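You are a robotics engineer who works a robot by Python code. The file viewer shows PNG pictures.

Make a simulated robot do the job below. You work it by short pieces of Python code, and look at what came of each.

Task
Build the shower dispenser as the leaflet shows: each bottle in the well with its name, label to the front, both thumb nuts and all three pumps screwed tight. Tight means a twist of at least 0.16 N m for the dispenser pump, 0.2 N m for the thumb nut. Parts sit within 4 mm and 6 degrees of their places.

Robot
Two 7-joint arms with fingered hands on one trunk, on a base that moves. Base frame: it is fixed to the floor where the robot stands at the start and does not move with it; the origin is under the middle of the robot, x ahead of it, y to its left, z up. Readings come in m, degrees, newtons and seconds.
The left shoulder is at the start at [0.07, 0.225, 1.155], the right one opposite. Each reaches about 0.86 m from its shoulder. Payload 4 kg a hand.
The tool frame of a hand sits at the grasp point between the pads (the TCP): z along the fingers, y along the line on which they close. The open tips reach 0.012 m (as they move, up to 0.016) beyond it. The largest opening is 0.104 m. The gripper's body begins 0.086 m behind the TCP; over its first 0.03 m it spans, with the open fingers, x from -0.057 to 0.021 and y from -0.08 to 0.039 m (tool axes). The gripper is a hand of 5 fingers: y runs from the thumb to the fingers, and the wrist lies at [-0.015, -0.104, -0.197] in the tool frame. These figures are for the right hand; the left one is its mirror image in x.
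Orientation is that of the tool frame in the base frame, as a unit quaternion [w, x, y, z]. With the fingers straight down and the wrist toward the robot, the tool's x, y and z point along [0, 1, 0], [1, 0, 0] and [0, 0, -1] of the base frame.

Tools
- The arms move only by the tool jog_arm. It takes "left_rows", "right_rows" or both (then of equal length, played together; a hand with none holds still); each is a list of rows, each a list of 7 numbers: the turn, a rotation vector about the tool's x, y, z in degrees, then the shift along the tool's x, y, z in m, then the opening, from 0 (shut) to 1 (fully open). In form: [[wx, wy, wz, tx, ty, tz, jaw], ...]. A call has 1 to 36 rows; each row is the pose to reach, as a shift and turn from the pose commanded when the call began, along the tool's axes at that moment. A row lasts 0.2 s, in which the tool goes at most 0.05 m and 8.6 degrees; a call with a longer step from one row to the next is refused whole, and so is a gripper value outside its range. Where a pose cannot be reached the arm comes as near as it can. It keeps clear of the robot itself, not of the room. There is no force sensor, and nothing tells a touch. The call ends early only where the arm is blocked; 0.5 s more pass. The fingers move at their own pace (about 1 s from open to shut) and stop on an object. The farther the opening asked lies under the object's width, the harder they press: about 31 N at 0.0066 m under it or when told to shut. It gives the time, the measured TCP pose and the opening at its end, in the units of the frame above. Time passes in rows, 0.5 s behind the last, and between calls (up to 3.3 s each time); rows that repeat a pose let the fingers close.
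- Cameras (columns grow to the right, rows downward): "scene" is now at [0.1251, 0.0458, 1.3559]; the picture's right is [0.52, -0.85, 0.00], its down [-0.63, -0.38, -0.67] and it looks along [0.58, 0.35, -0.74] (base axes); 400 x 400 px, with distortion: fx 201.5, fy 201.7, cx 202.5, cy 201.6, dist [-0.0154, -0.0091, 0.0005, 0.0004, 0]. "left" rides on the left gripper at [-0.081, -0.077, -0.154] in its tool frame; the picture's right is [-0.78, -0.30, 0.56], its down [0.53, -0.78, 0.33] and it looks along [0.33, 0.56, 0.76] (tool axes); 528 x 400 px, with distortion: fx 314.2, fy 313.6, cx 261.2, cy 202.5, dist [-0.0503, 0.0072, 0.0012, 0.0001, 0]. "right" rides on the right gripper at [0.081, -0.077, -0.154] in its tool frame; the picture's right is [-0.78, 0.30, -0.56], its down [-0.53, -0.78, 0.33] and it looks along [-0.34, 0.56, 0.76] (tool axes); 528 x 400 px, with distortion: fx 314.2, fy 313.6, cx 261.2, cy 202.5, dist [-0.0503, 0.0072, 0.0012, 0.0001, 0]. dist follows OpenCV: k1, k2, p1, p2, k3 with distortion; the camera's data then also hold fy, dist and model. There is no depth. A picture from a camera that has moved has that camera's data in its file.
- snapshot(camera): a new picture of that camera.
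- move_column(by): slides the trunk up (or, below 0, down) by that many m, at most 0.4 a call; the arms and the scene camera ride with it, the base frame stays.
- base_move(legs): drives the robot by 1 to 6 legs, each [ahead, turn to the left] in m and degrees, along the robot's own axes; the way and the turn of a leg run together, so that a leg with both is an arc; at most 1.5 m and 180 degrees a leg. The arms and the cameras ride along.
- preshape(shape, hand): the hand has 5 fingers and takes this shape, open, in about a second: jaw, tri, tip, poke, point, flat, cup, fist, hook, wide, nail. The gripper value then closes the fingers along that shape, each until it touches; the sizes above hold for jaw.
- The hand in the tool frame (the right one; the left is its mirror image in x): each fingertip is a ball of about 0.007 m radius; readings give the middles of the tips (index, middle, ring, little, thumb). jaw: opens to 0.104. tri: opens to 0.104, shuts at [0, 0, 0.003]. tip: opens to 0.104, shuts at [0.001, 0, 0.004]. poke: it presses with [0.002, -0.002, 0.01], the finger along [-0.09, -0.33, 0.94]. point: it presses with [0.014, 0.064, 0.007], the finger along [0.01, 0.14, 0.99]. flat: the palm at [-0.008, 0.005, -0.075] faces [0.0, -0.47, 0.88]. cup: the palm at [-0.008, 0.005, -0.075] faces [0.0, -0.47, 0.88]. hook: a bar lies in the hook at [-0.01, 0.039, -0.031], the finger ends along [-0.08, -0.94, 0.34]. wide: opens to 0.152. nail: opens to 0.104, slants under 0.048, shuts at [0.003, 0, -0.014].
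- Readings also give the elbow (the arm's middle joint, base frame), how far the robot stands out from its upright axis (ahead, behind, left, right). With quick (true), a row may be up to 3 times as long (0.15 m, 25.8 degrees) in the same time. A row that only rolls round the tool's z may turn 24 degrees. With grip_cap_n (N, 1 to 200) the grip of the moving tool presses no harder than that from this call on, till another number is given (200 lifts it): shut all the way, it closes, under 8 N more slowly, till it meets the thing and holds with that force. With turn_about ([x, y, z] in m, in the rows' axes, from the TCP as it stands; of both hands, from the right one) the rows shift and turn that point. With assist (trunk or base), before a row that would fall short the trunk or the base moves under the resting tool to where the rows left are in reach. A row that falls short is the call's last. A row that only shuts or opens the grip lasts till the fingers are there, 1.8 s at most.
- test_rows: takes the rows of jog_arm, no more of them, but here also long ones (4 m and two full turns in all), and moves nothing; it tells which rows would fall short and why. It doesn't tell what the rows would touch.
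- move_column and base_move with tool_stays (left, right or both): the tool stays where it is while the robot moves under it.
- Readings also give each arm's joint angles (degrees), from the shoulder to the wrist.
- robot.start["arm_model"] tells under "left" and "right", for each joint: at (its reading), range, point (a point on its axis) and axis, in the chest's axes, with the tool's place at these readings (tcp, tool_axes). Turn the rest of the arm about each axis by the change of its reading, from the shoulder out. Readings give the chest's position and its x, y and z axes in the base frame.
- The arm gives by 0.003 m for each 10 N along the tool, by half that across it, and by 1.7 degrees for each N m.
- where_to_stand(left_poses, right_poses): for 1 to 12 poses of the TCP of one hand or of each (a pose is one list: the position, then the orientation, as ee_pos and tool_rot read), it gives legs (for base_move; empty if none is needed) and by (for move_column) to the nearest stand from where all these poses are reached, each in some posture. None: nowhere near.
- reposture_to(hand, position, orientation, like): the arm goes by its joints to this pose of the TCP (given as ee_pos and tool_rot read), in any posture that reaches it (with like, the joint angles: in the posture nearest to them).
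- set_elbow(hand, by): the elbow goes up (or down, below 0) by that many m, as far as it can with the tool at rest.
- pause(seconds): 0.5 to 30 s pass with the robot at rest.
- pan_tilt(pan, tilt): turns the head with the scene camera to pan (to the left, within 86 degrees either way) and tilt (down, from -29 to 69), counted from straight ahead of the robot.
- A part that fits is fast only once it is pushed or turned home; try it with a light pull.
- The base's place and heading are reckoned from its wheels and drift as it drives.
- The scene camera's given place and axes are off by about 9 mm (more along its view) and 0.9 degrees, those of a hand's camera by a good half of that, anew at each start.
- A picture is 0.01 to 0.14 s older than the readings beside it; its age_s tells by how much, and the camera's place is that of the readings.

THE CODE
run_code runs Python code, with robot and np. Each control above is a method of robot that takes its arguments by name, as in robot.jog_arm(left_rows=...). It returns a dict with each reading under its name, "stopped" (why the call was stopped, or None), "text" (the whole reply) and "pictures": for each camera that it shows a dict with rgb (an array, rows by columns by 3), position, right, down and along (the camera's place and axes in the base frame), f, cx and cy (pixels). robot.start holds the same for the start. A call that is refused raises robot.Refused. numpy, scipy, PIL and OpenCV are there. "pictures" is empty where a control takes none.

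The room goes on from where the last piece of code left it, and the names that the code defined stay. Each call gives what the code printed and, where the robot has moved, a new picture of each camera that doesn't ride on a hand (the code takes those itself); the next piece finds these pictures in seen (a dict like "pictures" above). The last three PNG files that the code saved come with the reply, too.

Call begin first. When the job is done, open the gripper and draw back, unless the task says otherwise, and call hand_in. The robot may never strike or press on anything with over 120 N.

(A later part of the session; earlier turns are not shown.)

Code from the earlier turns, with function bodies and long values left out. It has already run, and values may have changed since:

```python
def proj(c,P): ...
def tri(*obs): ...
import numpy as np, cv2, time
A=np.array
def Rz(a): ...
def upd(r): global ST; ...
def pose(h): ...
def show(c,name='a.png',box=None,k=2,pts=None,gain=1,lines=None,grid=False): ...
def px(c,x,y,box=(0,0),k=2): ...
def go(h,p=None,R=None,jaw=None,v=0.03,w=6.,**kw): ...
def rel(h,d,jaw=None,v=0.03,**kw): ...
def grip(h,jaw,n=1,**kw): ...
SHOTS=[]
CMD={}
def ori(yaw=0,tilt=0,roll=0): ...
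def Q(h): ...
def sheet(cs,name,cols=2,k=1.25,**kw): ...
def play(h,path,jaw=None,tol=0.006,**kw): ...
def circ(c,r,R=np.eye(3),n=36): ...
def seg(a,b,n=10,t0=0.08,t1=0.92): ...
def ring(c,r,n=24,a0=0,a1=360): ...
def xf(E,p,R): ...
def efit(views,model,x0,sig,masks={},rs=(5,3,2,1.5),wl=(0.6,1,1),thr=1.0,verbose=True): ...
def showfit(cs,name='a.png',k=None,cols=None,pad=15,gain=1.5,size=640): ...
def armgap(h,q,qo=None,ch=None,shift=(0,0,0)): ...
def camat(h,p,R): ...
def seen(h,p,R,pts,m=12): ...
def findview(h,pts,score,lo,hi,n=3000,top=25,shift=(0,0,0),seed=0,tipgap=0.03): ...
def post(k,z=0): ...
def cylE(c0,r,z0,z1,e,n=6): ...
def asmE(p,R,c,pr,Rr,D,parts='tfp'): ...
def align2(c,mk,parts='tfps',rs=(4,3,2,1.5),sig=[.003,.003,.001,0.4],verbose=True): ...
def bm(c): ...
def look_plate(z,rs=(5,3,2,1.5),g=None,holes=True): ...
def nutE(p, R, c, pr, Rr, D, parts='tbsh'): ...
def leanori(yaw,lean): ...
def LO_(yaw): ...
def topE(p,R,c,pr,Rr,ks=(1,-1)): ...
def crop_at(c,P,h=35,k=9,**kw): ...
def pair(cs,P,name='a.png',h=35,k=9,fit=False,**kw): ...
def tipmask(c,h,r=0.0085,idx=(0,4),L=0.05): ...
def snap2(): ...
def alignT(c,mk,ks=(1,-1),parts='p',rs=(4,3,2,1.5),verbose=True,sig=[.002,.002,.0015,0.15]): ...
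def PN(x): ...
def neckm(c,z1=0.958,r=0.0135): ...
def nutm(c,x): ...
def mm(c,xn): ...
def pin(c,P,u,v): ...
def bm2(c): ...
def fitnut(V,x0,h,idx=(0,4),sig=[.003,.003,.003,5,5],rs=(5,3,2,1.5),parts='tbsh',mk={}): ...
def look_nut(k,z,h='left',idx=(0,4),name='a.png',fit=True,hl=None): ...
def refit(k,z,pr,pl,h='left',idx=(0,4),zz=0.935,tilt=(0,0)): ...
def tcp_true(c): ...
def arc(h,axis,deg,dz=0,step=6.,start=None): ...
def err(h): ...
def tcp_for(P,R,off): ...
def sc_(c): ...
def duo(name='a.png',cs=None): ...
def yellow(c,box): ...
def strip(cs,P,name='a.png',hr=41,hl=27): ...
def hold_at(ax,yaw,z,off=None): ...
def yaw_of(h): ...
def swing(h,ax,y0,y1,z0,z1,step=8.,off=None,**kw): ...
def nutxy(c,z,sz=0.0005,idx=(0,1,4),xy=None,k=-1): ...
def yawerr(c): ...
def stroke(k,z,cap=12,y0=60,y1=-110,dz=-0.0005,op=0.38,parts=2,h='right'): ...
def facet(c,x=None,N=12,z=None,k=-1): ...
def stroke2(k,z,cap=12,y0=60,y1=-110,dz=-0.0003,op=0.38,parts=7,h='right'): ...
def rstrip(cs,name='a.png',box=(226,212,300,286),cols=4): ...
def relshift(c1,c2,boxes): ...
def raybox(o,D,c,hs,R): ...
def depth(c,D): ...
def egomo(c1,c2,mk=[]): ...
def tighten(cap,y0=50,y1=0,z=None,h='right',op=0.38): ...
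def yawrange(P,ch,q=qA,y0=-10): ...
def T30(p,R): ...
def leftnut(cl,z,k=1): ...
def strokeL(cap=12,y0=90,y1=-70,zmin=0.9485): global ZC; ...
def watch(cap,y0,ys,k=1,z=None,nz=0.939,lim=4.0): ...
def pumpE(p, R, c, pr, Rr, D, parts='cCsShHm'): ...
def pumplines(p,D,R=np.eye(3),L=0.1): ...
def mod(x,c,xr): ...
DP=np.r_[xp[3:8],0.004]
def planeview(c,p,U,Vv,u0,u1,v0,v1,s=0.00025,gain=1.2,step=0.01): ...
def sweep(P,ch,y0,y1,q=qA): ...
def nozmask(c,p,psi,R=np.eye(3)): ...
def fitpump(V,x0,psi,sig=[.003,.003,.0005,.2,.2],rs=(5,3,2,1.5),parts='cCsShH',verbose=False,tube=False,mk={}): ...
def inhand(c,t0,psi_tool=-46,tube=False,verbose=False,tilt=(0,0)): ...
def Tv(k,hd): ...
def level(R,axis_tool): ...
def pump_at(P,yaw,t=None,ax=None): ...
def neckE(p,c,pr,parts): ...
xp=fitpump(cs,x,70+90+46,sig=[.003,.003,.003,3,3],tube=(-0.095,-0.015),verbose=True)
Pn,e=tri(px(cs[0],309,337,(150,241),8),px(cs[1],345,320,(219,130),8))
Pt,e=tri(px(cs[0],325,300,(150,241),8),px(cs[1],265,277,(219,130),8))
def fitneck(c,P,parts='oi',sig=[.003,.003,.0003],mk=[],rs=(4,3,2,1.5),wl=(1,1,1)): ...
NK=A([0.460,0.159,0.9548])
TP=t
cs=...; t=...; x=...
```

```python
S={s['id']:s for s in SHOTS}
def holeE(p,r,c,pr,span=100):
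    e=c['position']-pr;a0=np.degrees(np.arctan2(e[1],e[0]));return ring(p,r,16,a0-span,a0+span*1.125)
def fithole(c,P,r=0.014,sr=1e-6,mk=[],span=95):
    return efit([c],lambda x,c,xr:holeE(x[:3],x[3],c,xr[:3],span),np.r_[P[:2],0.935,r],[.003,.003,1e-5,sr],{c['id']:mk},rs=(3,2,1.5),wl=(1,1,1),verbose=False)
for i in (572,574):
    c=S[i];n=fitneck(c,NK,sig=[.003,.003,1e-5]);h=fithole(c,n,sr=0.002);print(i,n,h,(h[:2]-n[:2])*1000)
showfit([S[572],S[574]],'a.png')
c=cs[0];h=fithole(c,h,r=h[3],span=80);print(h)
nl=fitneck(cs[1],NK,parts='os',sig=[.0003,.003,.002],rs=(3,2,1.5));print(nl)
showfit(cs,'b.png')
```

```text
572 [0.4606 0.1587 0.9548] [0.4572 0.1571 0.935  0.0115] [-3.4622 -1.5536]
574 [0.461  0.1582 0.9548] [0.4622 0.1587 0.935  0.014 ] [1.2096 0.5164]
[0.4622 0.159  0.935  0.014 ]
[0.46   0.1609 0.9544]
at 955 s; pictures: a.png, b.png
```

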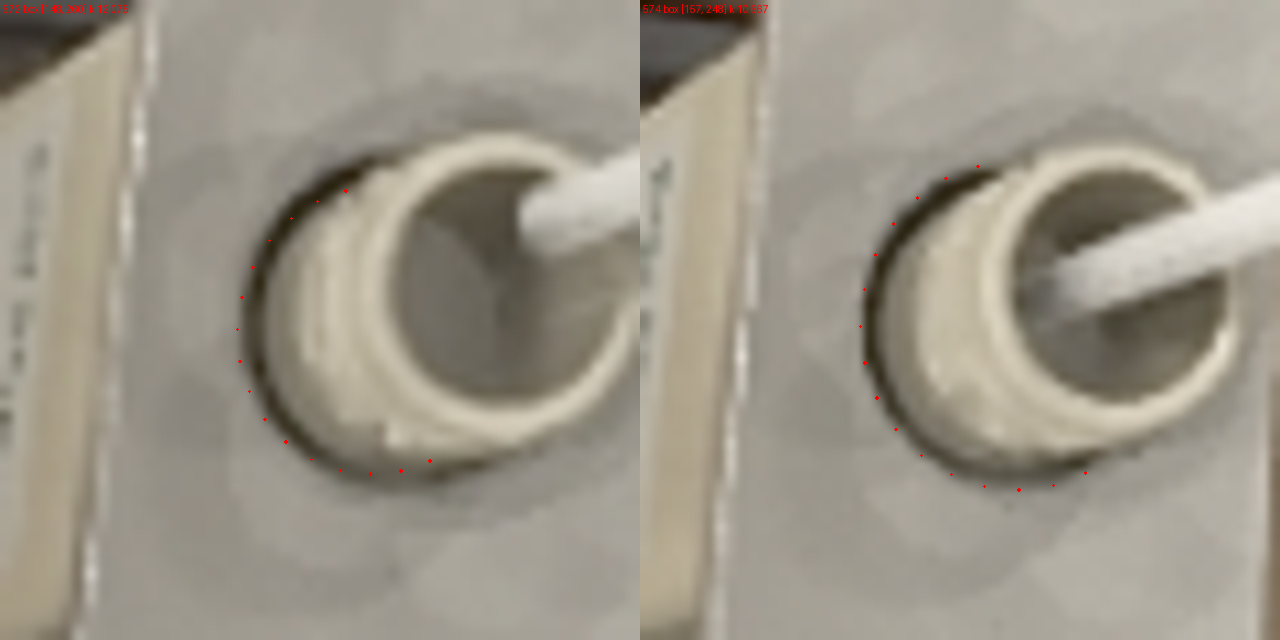

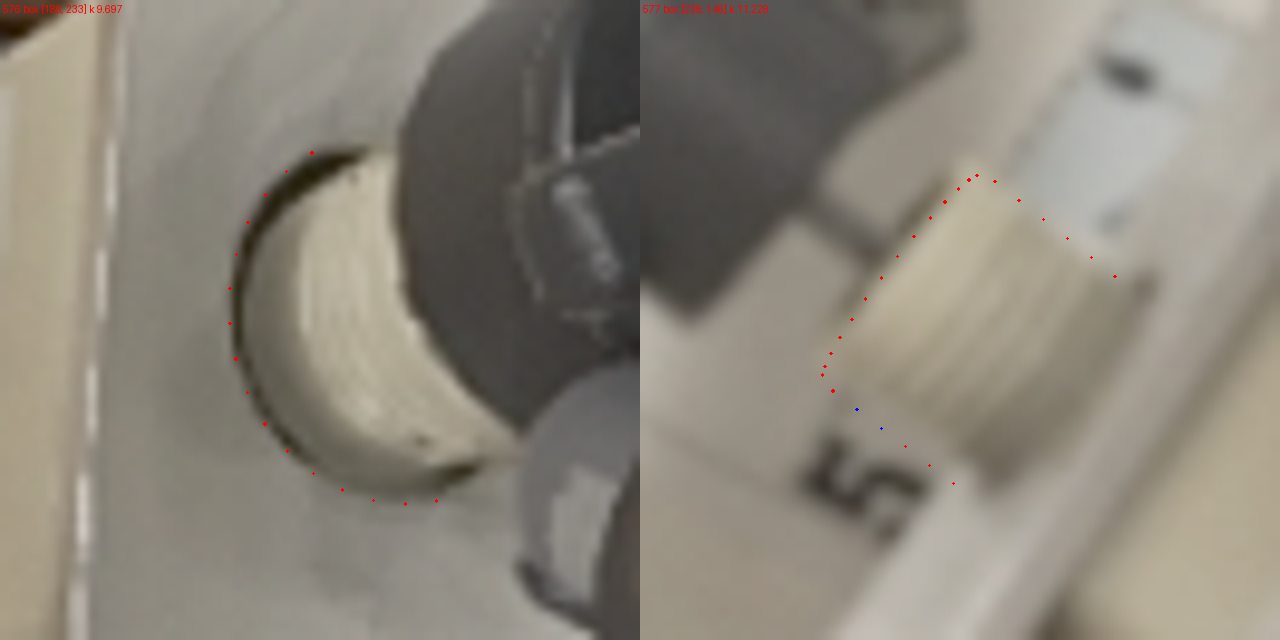

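```python
def shiftcam(c,Pfit,Ptrue):
    u,v=proj(c,A([Pfit]))[0];return pin(c,Ptrue,u,v)
HOFF=A([0.0012,0.0005]);NLpix=proj(cs[1],A([nl]))[0]
def relpump(cs,t0,psi,hole=True,name='a.png'):
    cr,cl=cs
    if hole:
        h=fithole(cr,NK[:2]+HOFF,r=0.014,span=75,mk=tipmask(cr,'right',idx=(0,1,4)));e1=shiftcam(cr,h[:3],np.r_[NK[:2]+HOFF,0.935])
    else: e1=np.zeros(3)
    e2=pin(cl,NK,*NLpix)
    p,R=cr['poses']['right'];x0=np.r_[tcp_true(cr)+R@t0,0,0]
    x=fitpump(cs,x0,psi,sig=[.003,.003,.003,2,2],rs=(4,3,2,1.5))
    print('pins',(e1*1000).round(1),(e2*1000).round(1),'pump-neck mm',((x[:3]-NK)*1000).round(2),'tilt',x[3:].round(1))
    pair(cs,NK+[0,0,0.008],name,h=46,k=7,gain=1.4,fit=True,lines=[circ(np.r_[NK[:2]+HOFF,0.935],0.014),circ(NK,0.012),[NK-[0,0,0.02],NK+[0,0,0.06]]])
    return x
xr=relpump(cs,t,206)
```

```text
pins [-0.9  0.6 -0.3] [-0.5 -1.7  0.5] pump-neck mm [ 0.97  1.3  12.98] tilt [-0.5 -0.8]
at 955 s; pictures: a.png
```

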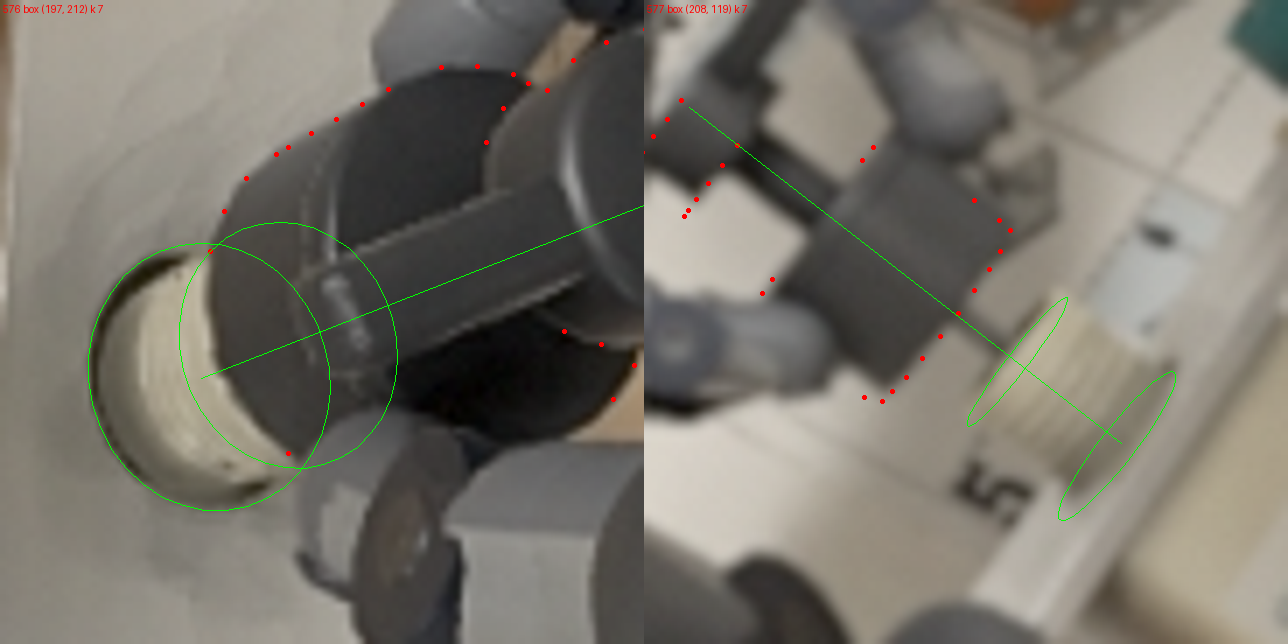

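```python
rel('right',[-0.0009,-0.0009,-0.0108],v=0.004)
cs=snap2();xr=relpump(cs,t,206);print(err('right'))
```

```text
pins [-1.3  0.7 -0.5] [-0.5 -1.7  0.3] pump-neck mm [0.83 0.38 2.54] tilt [-0.4 -0.6]
(array([-0.2966,  1.4912,  0.6525]), array([ 0.2142, -0.0549, -0.1555]))
at 956 s; pictures: scene, a.png
```

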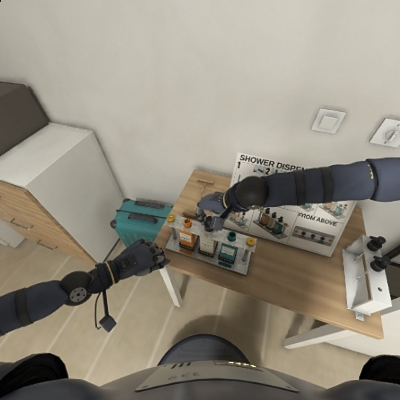

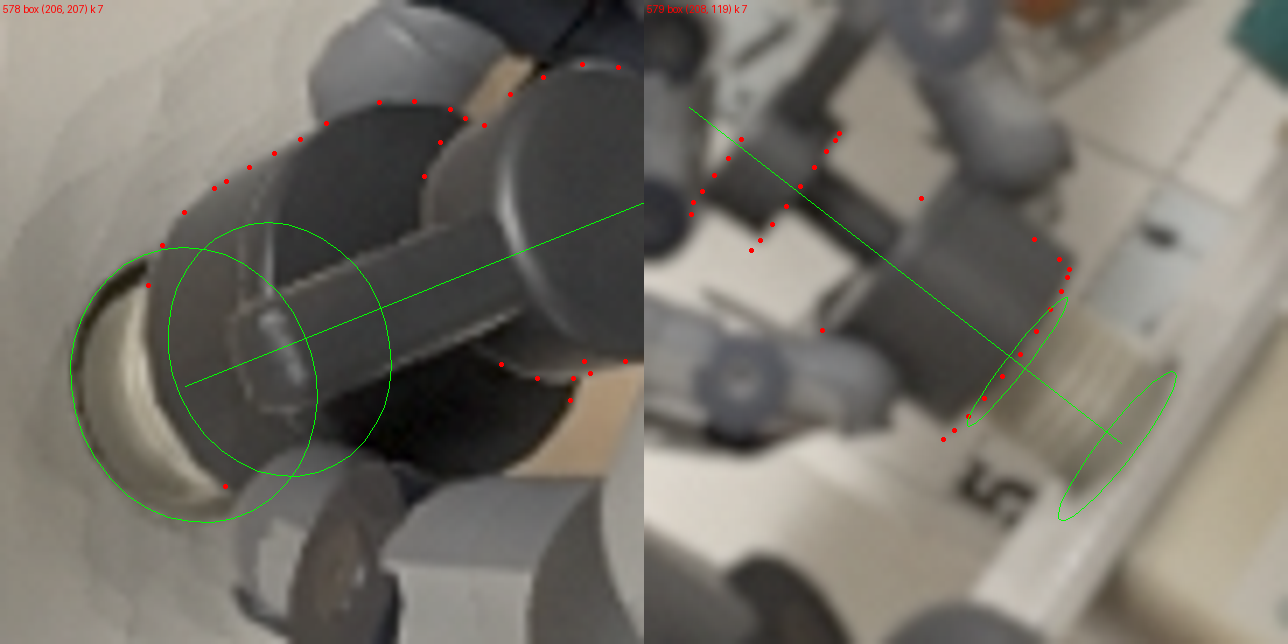

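```python
def leftpump(cl,z,psi):
    pin(cl,NK,*NLpix)
    return fitpump([cl],np.r_[NK[:2],z,0,0],psi,sig=[.0005,.0005,.003,.5,.5],rs=(5,3,2,1.5))
zc=xr[2];zl=leftpump(cs[1],zc,206)[2];print(zl)
rel('right',[-0.0007,-0.0001,0],v=0.004)
for i in range(5):
    rel('right',[0,0,-0.003],v=0.002)
    cs=snap2();x=leftpump(cs[1],zl-0.002,206);xi,ti=inhand(cs[0],t)
    print(x[:3],round((x[2]-zl)*1000,1),'cmd z',CMD['right'][0][2].round(4),'err',err('right')[0].round(1),'in hand',(ti*1000).round(1),xi[3:].round(1))
    stop=(zl-x[2])<0.0016;zl=x[2]
    if stop: break
pair(cs,NK+[0,0,0.008],'a.png',h=46,k=7,gain=1.4,fit=True)
```

```text
0.9573591723508589
[0.4595 0.1576 0.9553] -2.0 cmd z 0.9722 err [-1.9  0.8  2.5] in hand [ 0.4 -1.7 17.3] [ 0.3 -3.4]
[0.4595 0.1576 0.9532] -2.1 cmd z 0.9692 err [-1.3  0.6  1.4] in hand [ 0.7 -1.9 17.3] [-1.  -1.1]
[0.4597 0.158  0.9474] -5.8 cmd z 0.9662 err [-2.5 -0.5  0.2] in hand [ 0.4 -1.7 17.6] [-1.3 -1.1]
[0.4597 0.1578 0.946 ] -1.4 cmd z 0.9632 err [-1.6  0.6  0.8] in hand [ 0.6 -1.5 17.6] [-0.2 -1. ]
at 959 s; pictures: scene, a.png
```

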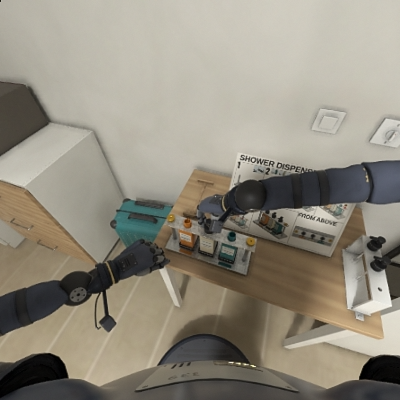

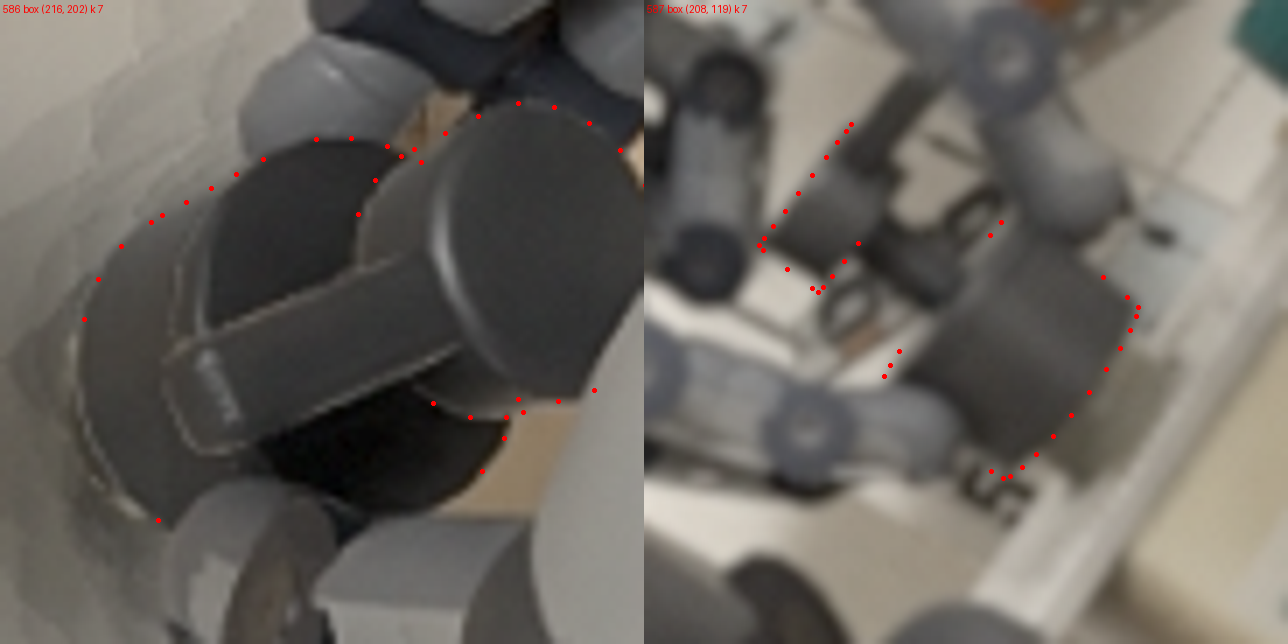

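```python
rel('right',[0,0,-0.002],v=0.002)
cs=snap2();x=leftpump(cs[1],zl-0.001,206);xi,ti=inhand(cs[0],t)
print(x[:3],round((x[2]-zl)*1000,1),'cmd z',CMD['right'][0][2].round(4),'err',err('right')[0].round(1),'in hand',(ti*1000).round(1),xi[3:].round(1))
print(CMD['right'][0]+CMD['right'][1]@ti,tcp_true(cs[0])-CMD['right'][0])
pair(cs,NK+[0,0,0.008],'a.png',h=46,k=7,gain=1.4,fit=True)
```

```text
[0.4599 0.1582 0.9456] -0.4 cmd z 0.9612 err [-1.5  0.9  2.4] in hand [ 0.6 -1.7 17.1] [-0.6 -0.5]
[0.463  0.1565 0.9442] [-0.002   0.0027  0.002 ]
at 959 s; pictures: scene, a.png
```

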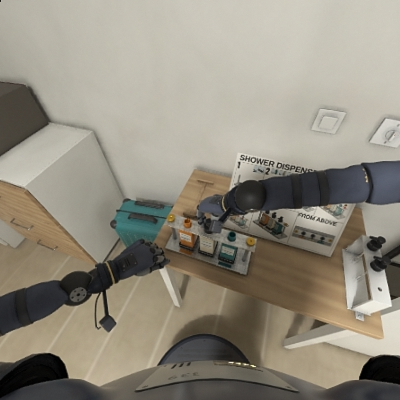

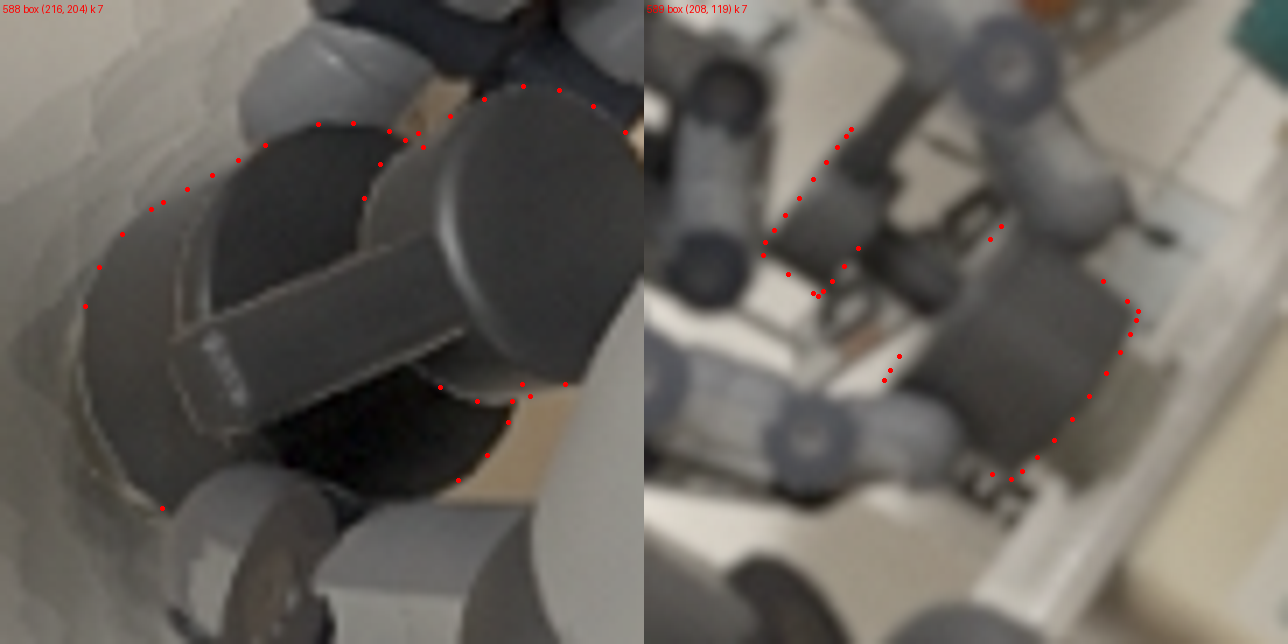

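```python
AXP=A([0.4627,0.157,0.])
def spin(deg,dz=0,ax=None,step=5,**kw):
    ax=AXP if ax is None else ax
    p,R=CMD['right'];n=int(np.ceil(abs(deg)/step))
    return play('right',[(ax+Rz(deg*i/n)@(p-ax)+A([0,0,dz*i/n]),Rz(deg*i/n)@R) for i in range(1,n+1)],**kw)
PSI=206.;out=[cs];zl=x[2]
for i in range(6):
    spin(-30,-0.0002);PSI-=30
    cs=snap2();x=leftpump(cs[1],zl,PSI);zl=x[2];xi,ti=inhand(cs[0],t);out.append(cs)
    print(round(yaw_of('right')),x[:3],'err',err('right')[0].round(1),err('right')[1].round(2),'in hand',(ti*1000).round(1),xi[3:].round(1),Q('right').round(0),round(armgap('right',Q('right'))[0],3))
    if np.linalg.norm(err('right')[0][:2])>4.5: break
sheet([c[1] for c in out],'a.png',cols=4,k=3,box=(195,105,305,215),gain=1.4)
sheet([c[0] for c in out],'b.png',cols=4,k=3,box=(210,190,320,300),gain=1.8)
```

```text
40 [0.4597 0.1578 0.9452] err [-2.3  2.1  2.1] [ 0.22 -0.07 -0.  ] in hand [ 0.4 -1.5 17.2] [-0.1 -0.5] [  81.   28. -105.  114. -142.   66.  -97.] 0.093
10 [0.4595 0.158  0.9452] err [-0.7  0.6  2.5] [-0.2   0.04 -0.  ] in hand [ 0.7 -1.8 16.8] [-0.3  0.2] [  77.   20. -101.  112. -142.   90.  -72.] 0.076
-20 [0.4595 0.1569 0.9445] err [-0.8  0.7  2. ] [ 0.41 -0.22  0.1 ] in hand [ 0.1 -1.4 17.5] [-0.3  0.1] [  78.   11. -101.  104. -131.  104.  -45.] 0.086
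-50 [0.4593 0.1571 0.9451] err [-0.4  1.4  2. ] [ 0.2  -0.06 -0.18] in hand [ 0.1 -1.6 17.9] [0.6 1.3] [  85.    2. -108.   91. -108.  105.  -19.] 0.084
-80 [0.4593 0.1572 0.9448] err [ 0.4 -0.5  2.4] [-0.11 -0.07 -0.11] in hand [ 1.7 -2.8 16.5] [ 1.3 -0.7] [  86.   -2. -108.   78.  -92.  107.    1.] 0.074
-110 [0.4594 0.1576 0.9443] err [0.5 0.5 2.1] [-0.21 -0.11 -0.11] in hand [ 0.3 -2.6 16.7] [0.7 1.1] [  81.   -2. -102.   67.  -83.  110.   21.] 0.08
at 969 s; pictures: scene, a.png, b.png
```

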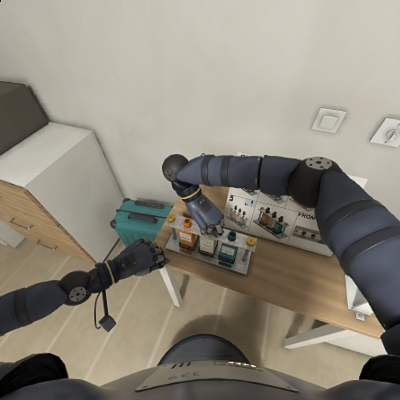

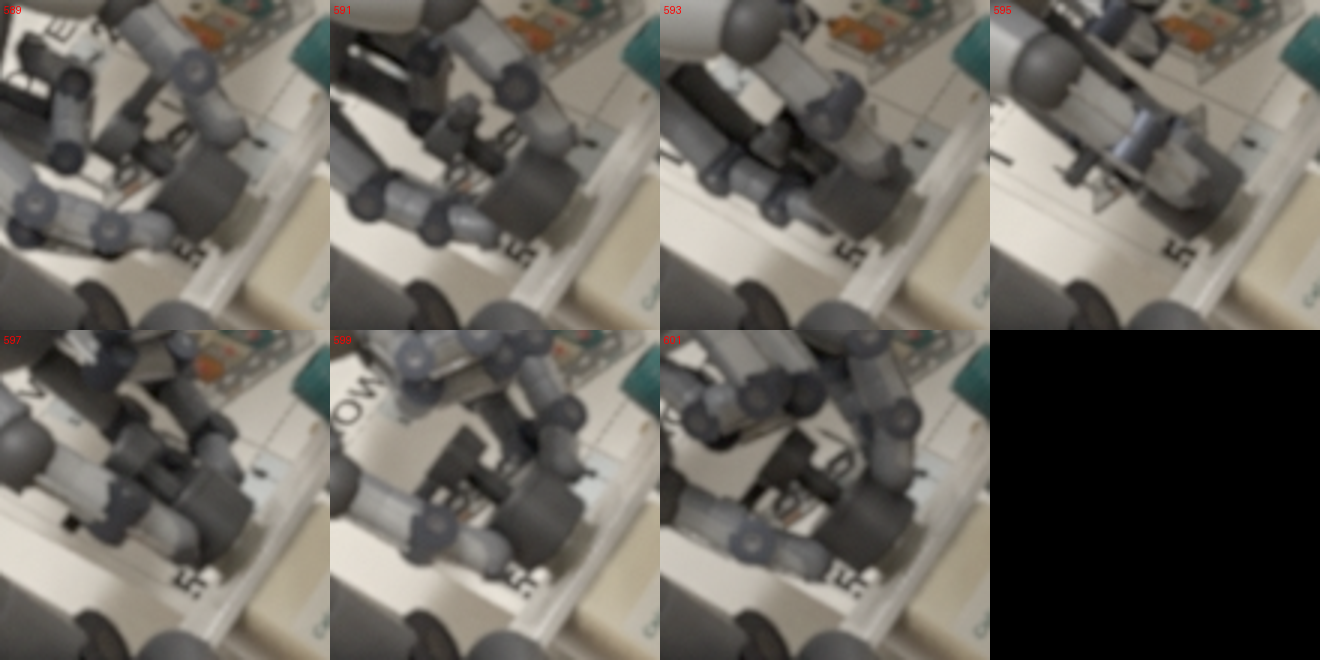

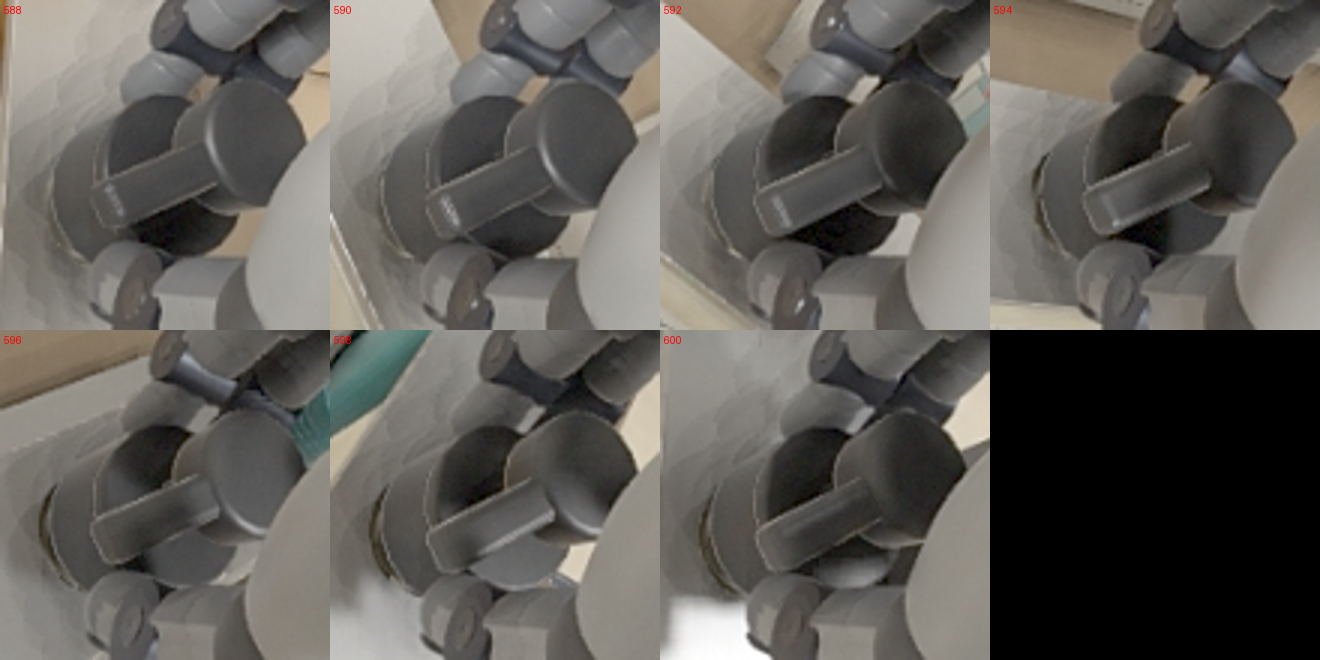

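```python
rel('right',[0,0,0.005],v=0.002);cs=snap2();print('pull',leftpump(cs[1],zl,PSI)[:3],err('right')[0].round(1))
rel('right',[0,0,-0.003],v=0.002)
grip('right',0.46)
def nozzle(c,p,psi0,scan=25):
    def mod(x,c,xr):
        d=A([np.cos(np.radians(x[0])),np.sin(np.radians(x[0])),0]);n=A([-d[1],d[0],0])
        e=c['position']-p;dr=A([np.cos(np.radians(xr[0])),np.sin(np.radians(xr[0])),0]);nr=A([-dr[1],dr[0],0]);sg=np.sign(e@nr);E=[]
        for s in (1,-1):
            z=0.0475 if (s!=sg or abs(e@nr)<0.004) else 0.0405
            E.append(seg(p+d*0.013+n*s*0.0037+[0,0,z],p+d*0.033+n*s*0.0037+[0,0,z],6))
        return np.vstack(E)
    return efit([c],mod,A([psi0],float),[15],{c['id']:tipmask(c,'right',idx=(0,1,4))},rs=(5,3,2,1.5),wl=(1,1,1),verbose=False)[0]
def look(z,psi,sz=0.0005):
    cs=snap2();xl=leftpump(cs[1],z,psi)
    x=fitpump([cs[0]],np.r_[NK[:2]+[0.001,0],xl[2],0,0],psi,sig=[.003,.003,sz,.3,.3])
    return cs,xl,x,x[:3]-tcp_true(cs[0])+CMD['right'][0]
p=CMD['right'][0];go('right',p,ori(-110),w=1.0)
cs,xl,x,d1=look(zl,PSI);print(xl[:3],x[:3],d1,nozzle(cs[0],x[:3],PSI))
show(cs[0],'a.png',box=(190,170,340,320),k=6,gain=2,lines=pumplines(x[:3],DP)[:4]+[[x[:3]+[0,0,0.0475],x[:3]+[0,0,0.0475]+0.034*(Rz(PSI)@A([1,0,0]))]])
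rel('right',[0,0,0.047],v=0.01)
cs,xl,x,d2=look(zl,PSI);print(xl[:3],x[:3],d2,nozzle(cs[0],x[:3],PSI))
show(cs[0],'b.png',box=(160,180,310,330),k=6,gain=2,lines=pumplines(x[:3],DP)[:4]+[[x[:3]+[0,0,0.0475],x[:3]+[0,0,0.0475]+0.034*(Rz(PSI)@A([1,0,0]))]])
show(cs[1],'c.png',box=(150,50,350,250),k=5,gain=1.3)
```

```text
pull [0.4596 0.158  0.9444] [-0.9  1.  -0.7]
[0.4597 0.1576 0.9441] [0.4631 0.1597 0.9444] [0.4644 0.158  0.9441] 29.502595565801755
[0.4597 0.1576 0.9443] [0.4615 0.1593 0.9447] [0.4637 0.158  0.944 ] 30.30853486637588
at 975 s; pictures: scene, a.png, b.png, c.png
```

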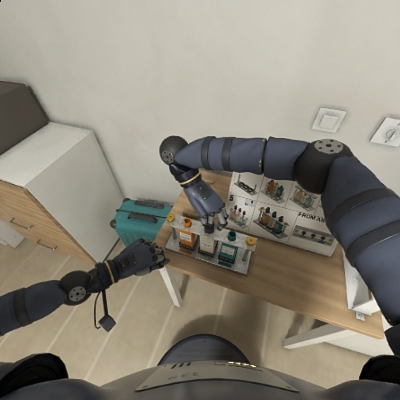

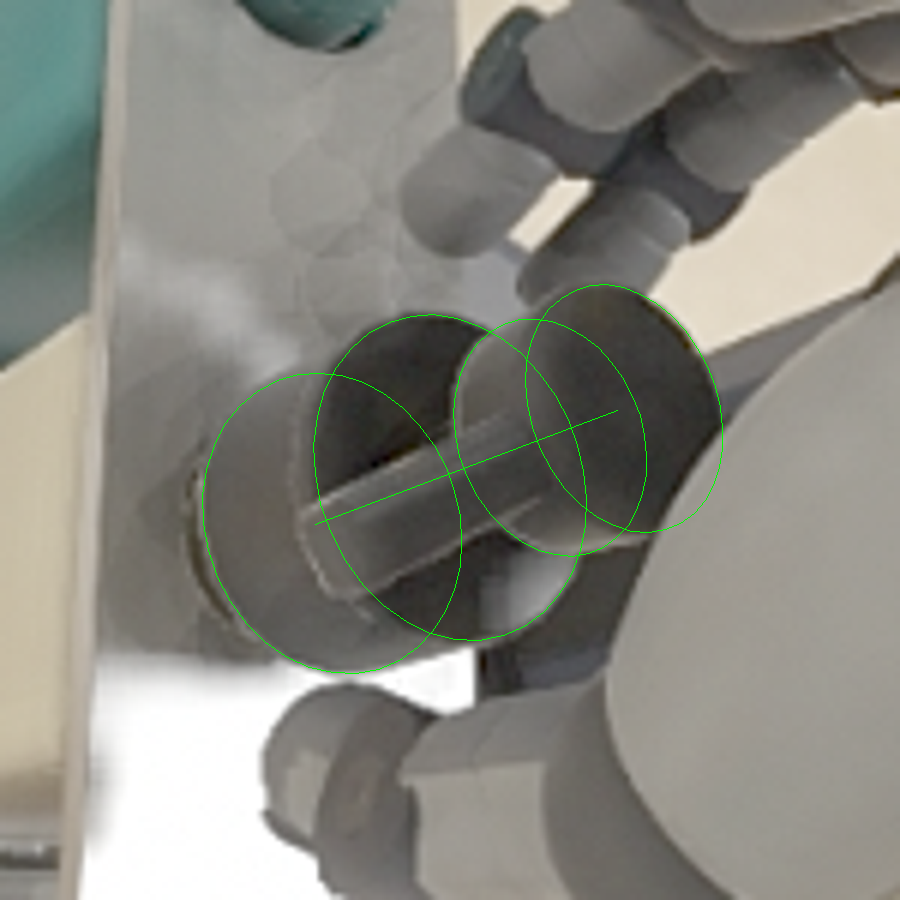

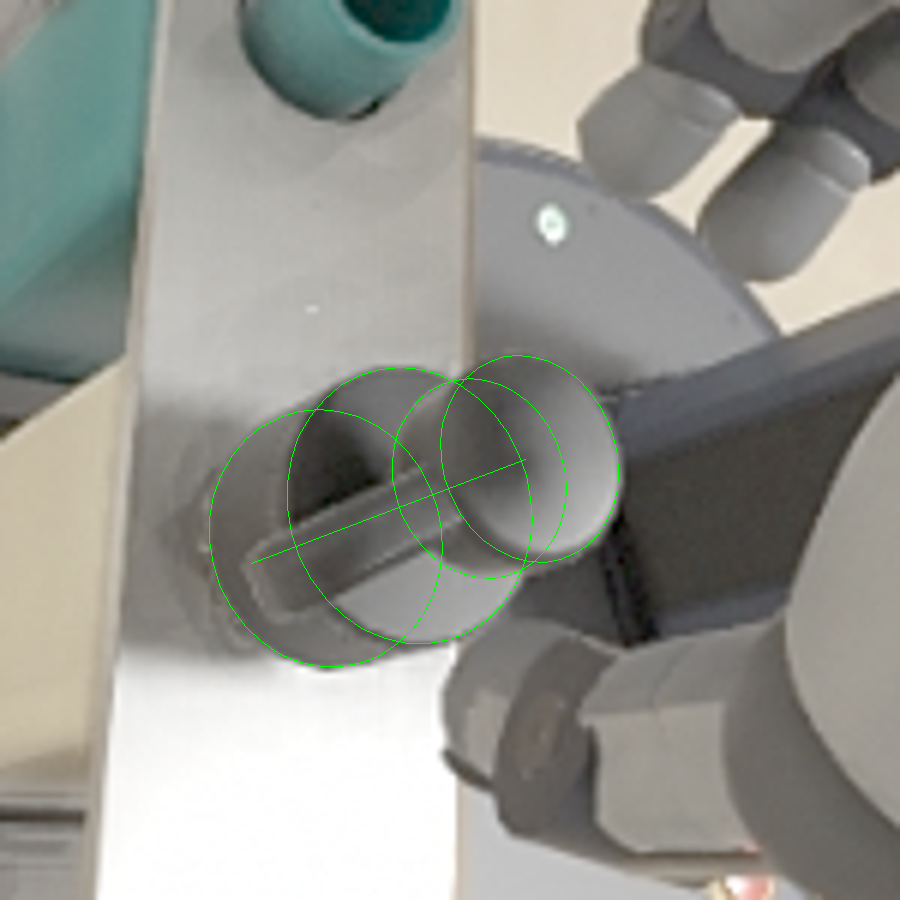

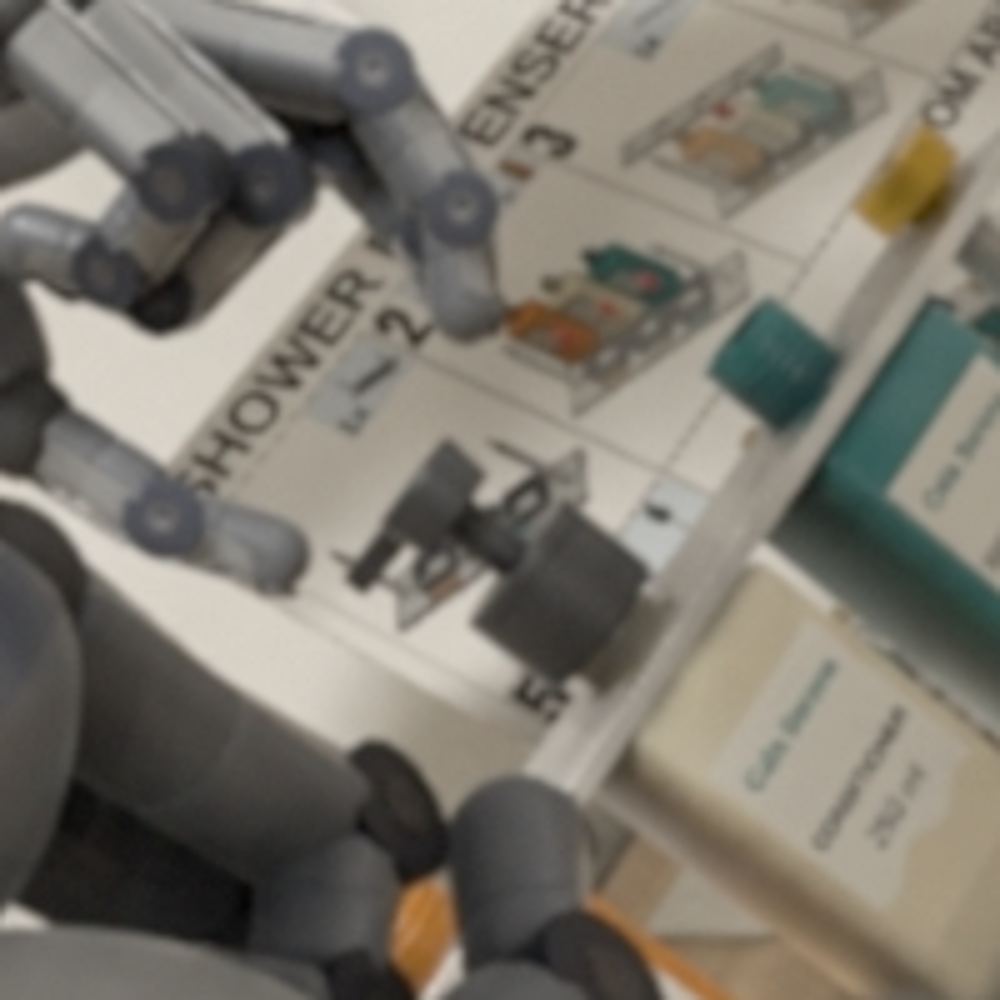

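```python
OFFP=A([0.0003,-0.0018,0]);AXP=A([0.4635,0.1573,0]);PSI=31.;ZP=0.9442;LIFT=0.0665;PITCH=0.0027;OP=0.46
def hp(yaw,z): return hold_at(AXP,yaw,z,OFFP)
def up():
    grip('right',OP);p=CMD['right'][0];go('right',A([p[0],p[1],ZP+LIFT]),CMD['right'][1],v=0.012)
def pstroke(y0,ys,cap=12,gz=0.020,lim=4.5,lift=True):
    global PSI,ZP,AXP
    al=(y0+90-PSI+90)%360-90
    assert (-60<=al<=45) or (165<=al<=245),al
    swing('right',AXP,yaw_of('right'),y0,ZP+LIFT,ZP+LIFT,off=OFFP)
    go('right',*hp(y0,ZP+0.034),v=0.01)
    cs,xl,x,d=look(ZP,PSI);AXP[:2]=0.5*AXP[:2]+0.5*d[:2];dz=d[2]-x[2]
    go('right',*hp(y0,xl[2]+dz+gz),v=0.005);e0=err('right')[0]
    cs,xl,x,d=look(ZP,PSI);t=pose('right')[1].T@(x[:3]-tcp_true(cs[0]));out=[cs]
    print(f'alpha {al:.0f} z {xl[2]:.4f} in tool {(t*1000).round(1)} axis {AXP[:2]} yawerr {err("right")[1][2]:.2f}')
    w=grip('right',0.0,grip_cap_n=cap);prev=y0;zl=xl[2]
    for y in ys:
        spin(y-prev,PITCH*(y-prev)/360,tol=0.012);PSI+=y-prev;prev=y
        cs=snap2();zl=leftpump(cs[1],zl,PSI)[2];T=A(ST['right_fingertips']);out.append(cs)
        print('  ',y,f'z {zl:.4f}','err',err('right')[0].round(1),err('right')[1].round(2),(T[[0,1,4],:2]*1000).round(1).tolist())
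        if np.linalg.norm((err('right')[0]-e0)[:2])>lim: break
    robot.pause(seconds=0.5);ca=snap2();grip('right',OP);cs,xl,x,d=look(zl,PSI);ZP=xl[2];out.append(cs)
    print(f'  open z {ZP:.4f} springback',egomo(ca[0],cs[0])[0],'yawerr',err('right')[1][2].round(2),'nozzle',round(nozzle(cs[0],x[:3],PSI),1),'expected',PSI)
    if lift: up()
    return out
def osheet(o):
    sheet([c[1] for c in o],'a.png',cols=4,k=3,box=(int(NLpix[0])-67,int(NLpix[1])-67,int(NLpix[0])+43,int(NLpix[1])+43),gain=1.4)
    sheet([c[0] for c in o],'b.png',cols=4,k=2.5,box=(205,175,337,307),gain=1.8)
o=pstroke(-40,[-75,-110]);osheet(o)
```

```text
alpha 19 z 0.9447 in tool [ 1.5 -2.3 19.1] axis [0.4636 0.1577] yawerr -0.17
   -75 z 0.9446 err [-2.1  1.4  0.4] [-0.15  0.21  0.01] [[8.5, 18.3], [-7.7, 16.8], [0.1, -23.1]]
   -110 z 0.9441 err [-1.1  0.3 -0.6] [-0.33  0.16  0.1 ] [[8.5, 18.3], [-9.2, 15.6], [0.1, -23.1]]
  open z 0.9436 springback [-0.664 -0.345  0.411  0.066  0.004 -0.026] yawerr -0.0 nozzle -37.8 expected -39.0
at 989 s; pictures: scene, a.png, b.png
```

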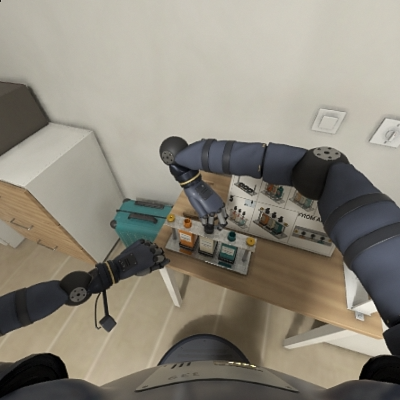

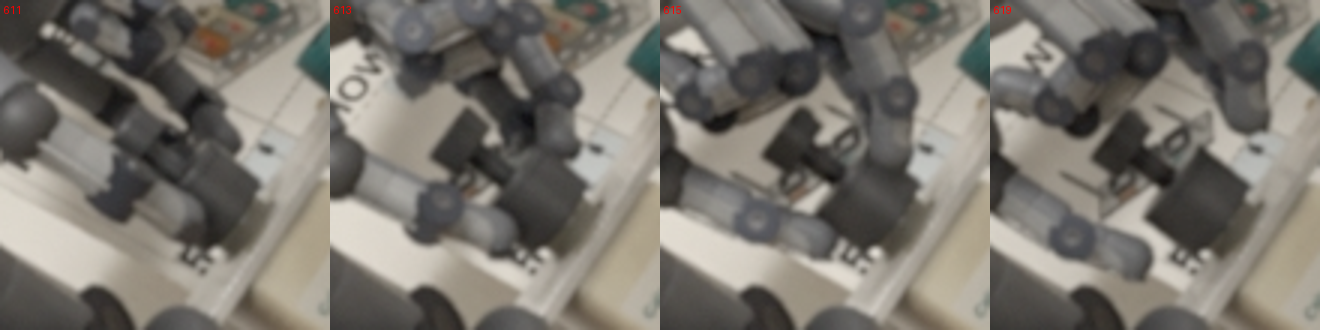

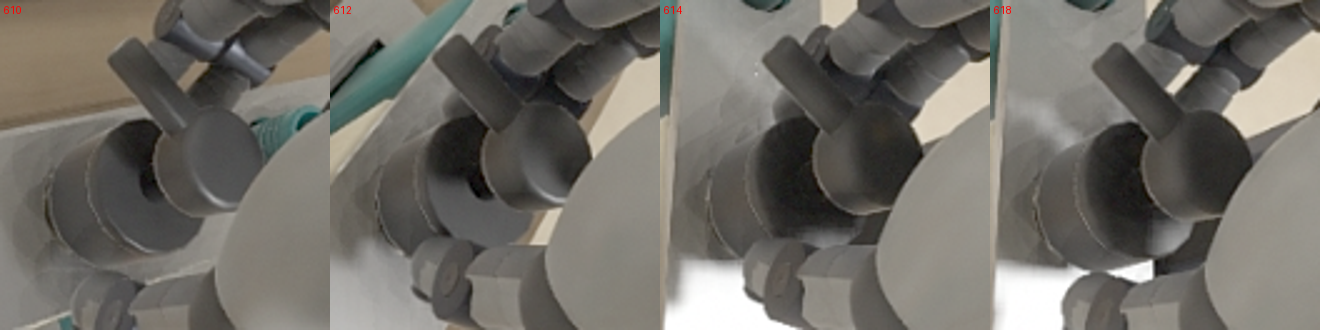

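```python
PSI=-38.
o=pstroke(74,[44,14,-16,-46,-76,-106],gz=0.0215);osheet(o)
```

```text
alpha 202 z 0.9435 in tool [-0.3 -1.9 22.1] axis [0.4643 0.1579] yawerr -0.21
   44 z 0.9436 err [-1.7  1.2  0.5] [ 0.1   0.06 -0.15] [[8.5, 19.3], [-7.4, 20.2], [-0.5, -22.1]]
   14 z 0.9435 err [-1.6  1.7  0.6] [-0.07  0.22  0.02] [[8.5, 19.3], [-7.4, 20.2], [-0.3, -22.5]]
   -16 z 0.9433 err [-1.1 -0.2  1.2] [-0.01  0.11 -0.34] [[8.5, 19.3], [-8.2, 19.0], [1.0, -22.6]]
   -46 z 0.9434 err [-2.2  1.1  2.4] [-0.11  0.02 -0.14] [[8.5, 19.3], [-9.0, 19.6], [0.7, -22.1]]
   -76 z 0.9424 err [-0.7  1.9  0.8] [ 0.    0.   -0.12] [[8.5, 19.3], [-9.0, 19.6], [1.5, -23.5]]
   -106 z 0.9427 err [-0.1  1.8  0.8] [-0.15 -0.17 -0.21] [[8.8, 17.8], [-9.0, 19.6], [-1.5, -21.6]]
  open z 0.9423 springback [ 0.038 -0.325 -0.214 -0.024 -0.014  0.134] yawerr -0.1 nozzle -219.5 expected -218.0
at 1011 s; pictures: scene, a.png, b.png
```

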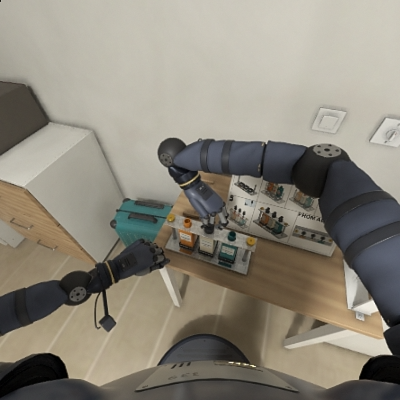

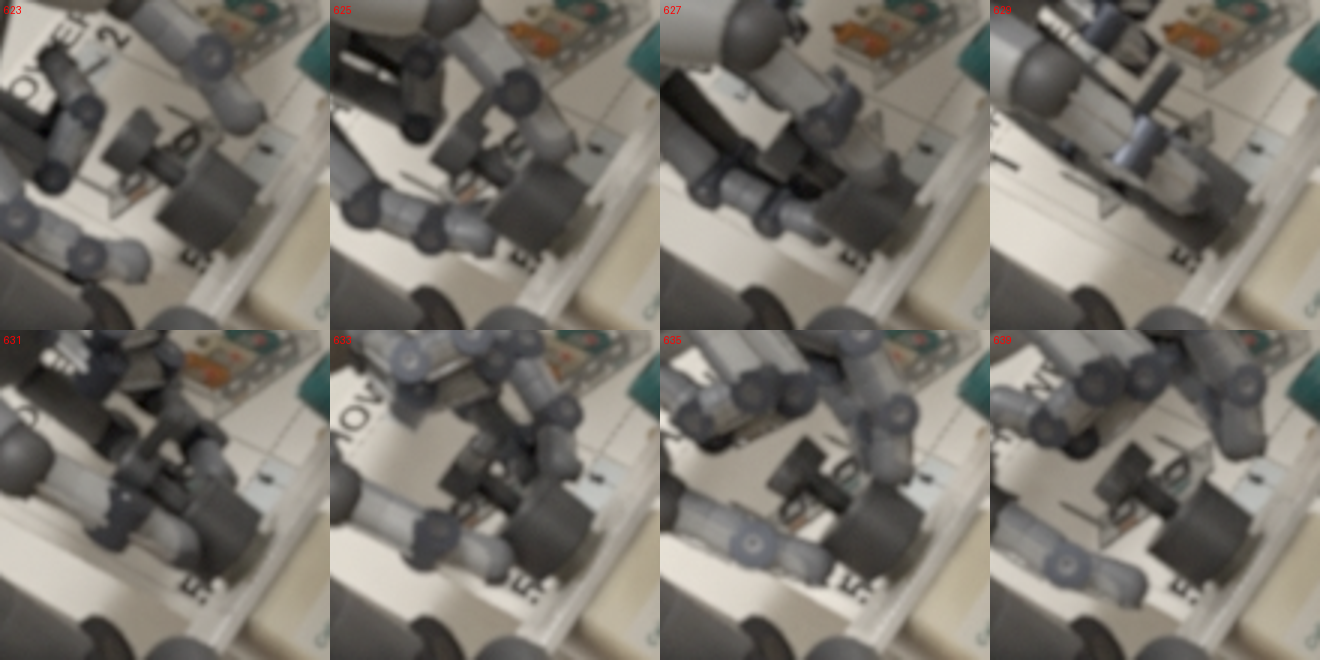

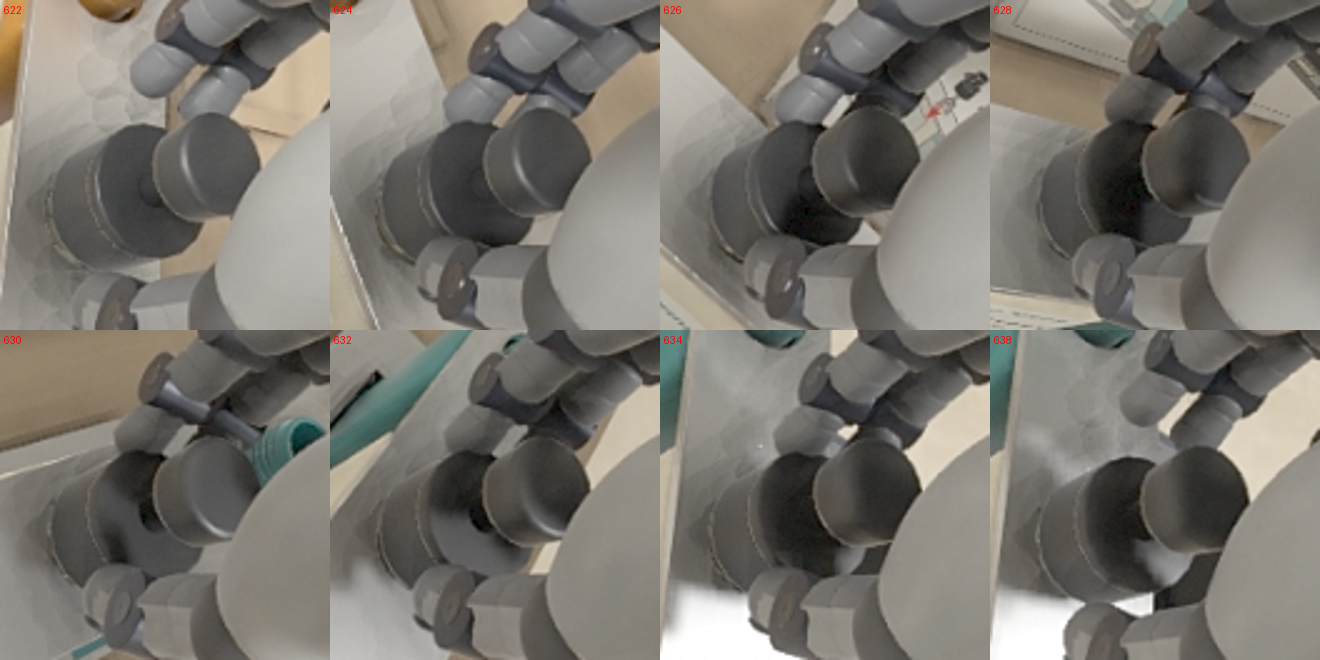

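```python
PSI=142.;TOT=428
o=pstroke(72,[42,12,-18,-48,-78,-108],gz=0.0185);osheet(o)
```

```text
alpha 20 z 0.9421 in tool [ 0.1 -2.5 17.9] axis [0.464 0.158] yawerr -0.46
   42 z 0.9425 err [-0.7 -0.4  1.8] [0.   0.   0.09] [[9.0, 17.3], [-9.1, 16.5], [-0.5, -23.9]]
   12 z 0.9419 err [-1.5  1.1  0.1] [0.19 0.18 0.07] [[9.0, 17.3], [-9.1, 16.5], [0.0, -24.4]]
   -18 z 0.9417 err [-1.1  0.1  0.8] [ 0.    0.   -0.04] [[9.0, 17.3], [-9.0, 16.4], [-1.6, -24.1]]
   -48 z 0.9416 err [-2.  -0.5  1. ] [ 0.06 -0.25 -0.3 ] [[9.0, 17.3], [-9.5, 16.5], [-0.1, -23.9]]
   -78 z 0.9415 err [-2.6 -0.2  0.4] [-0.16 -0.05 -0.23] [[9.0, 17.3], [-9.5, 16.5], [-0.1, -23.9]]
   -108 z 0.9411 err [-1.9 -1.   0.6] [-0.01  0.16 -0.  ] [[9.2, 16.0], [-9.5, 16.5], [-0.1, -23.9]]
  open z 0.9407 springback [-0.133  0.013 -0.062 -0.02  -0.009 -0.031] yawerr -0.0 nozzle -31.1 expected -38.0
at 1033 s; pictures: scene, a.png, b.png
```

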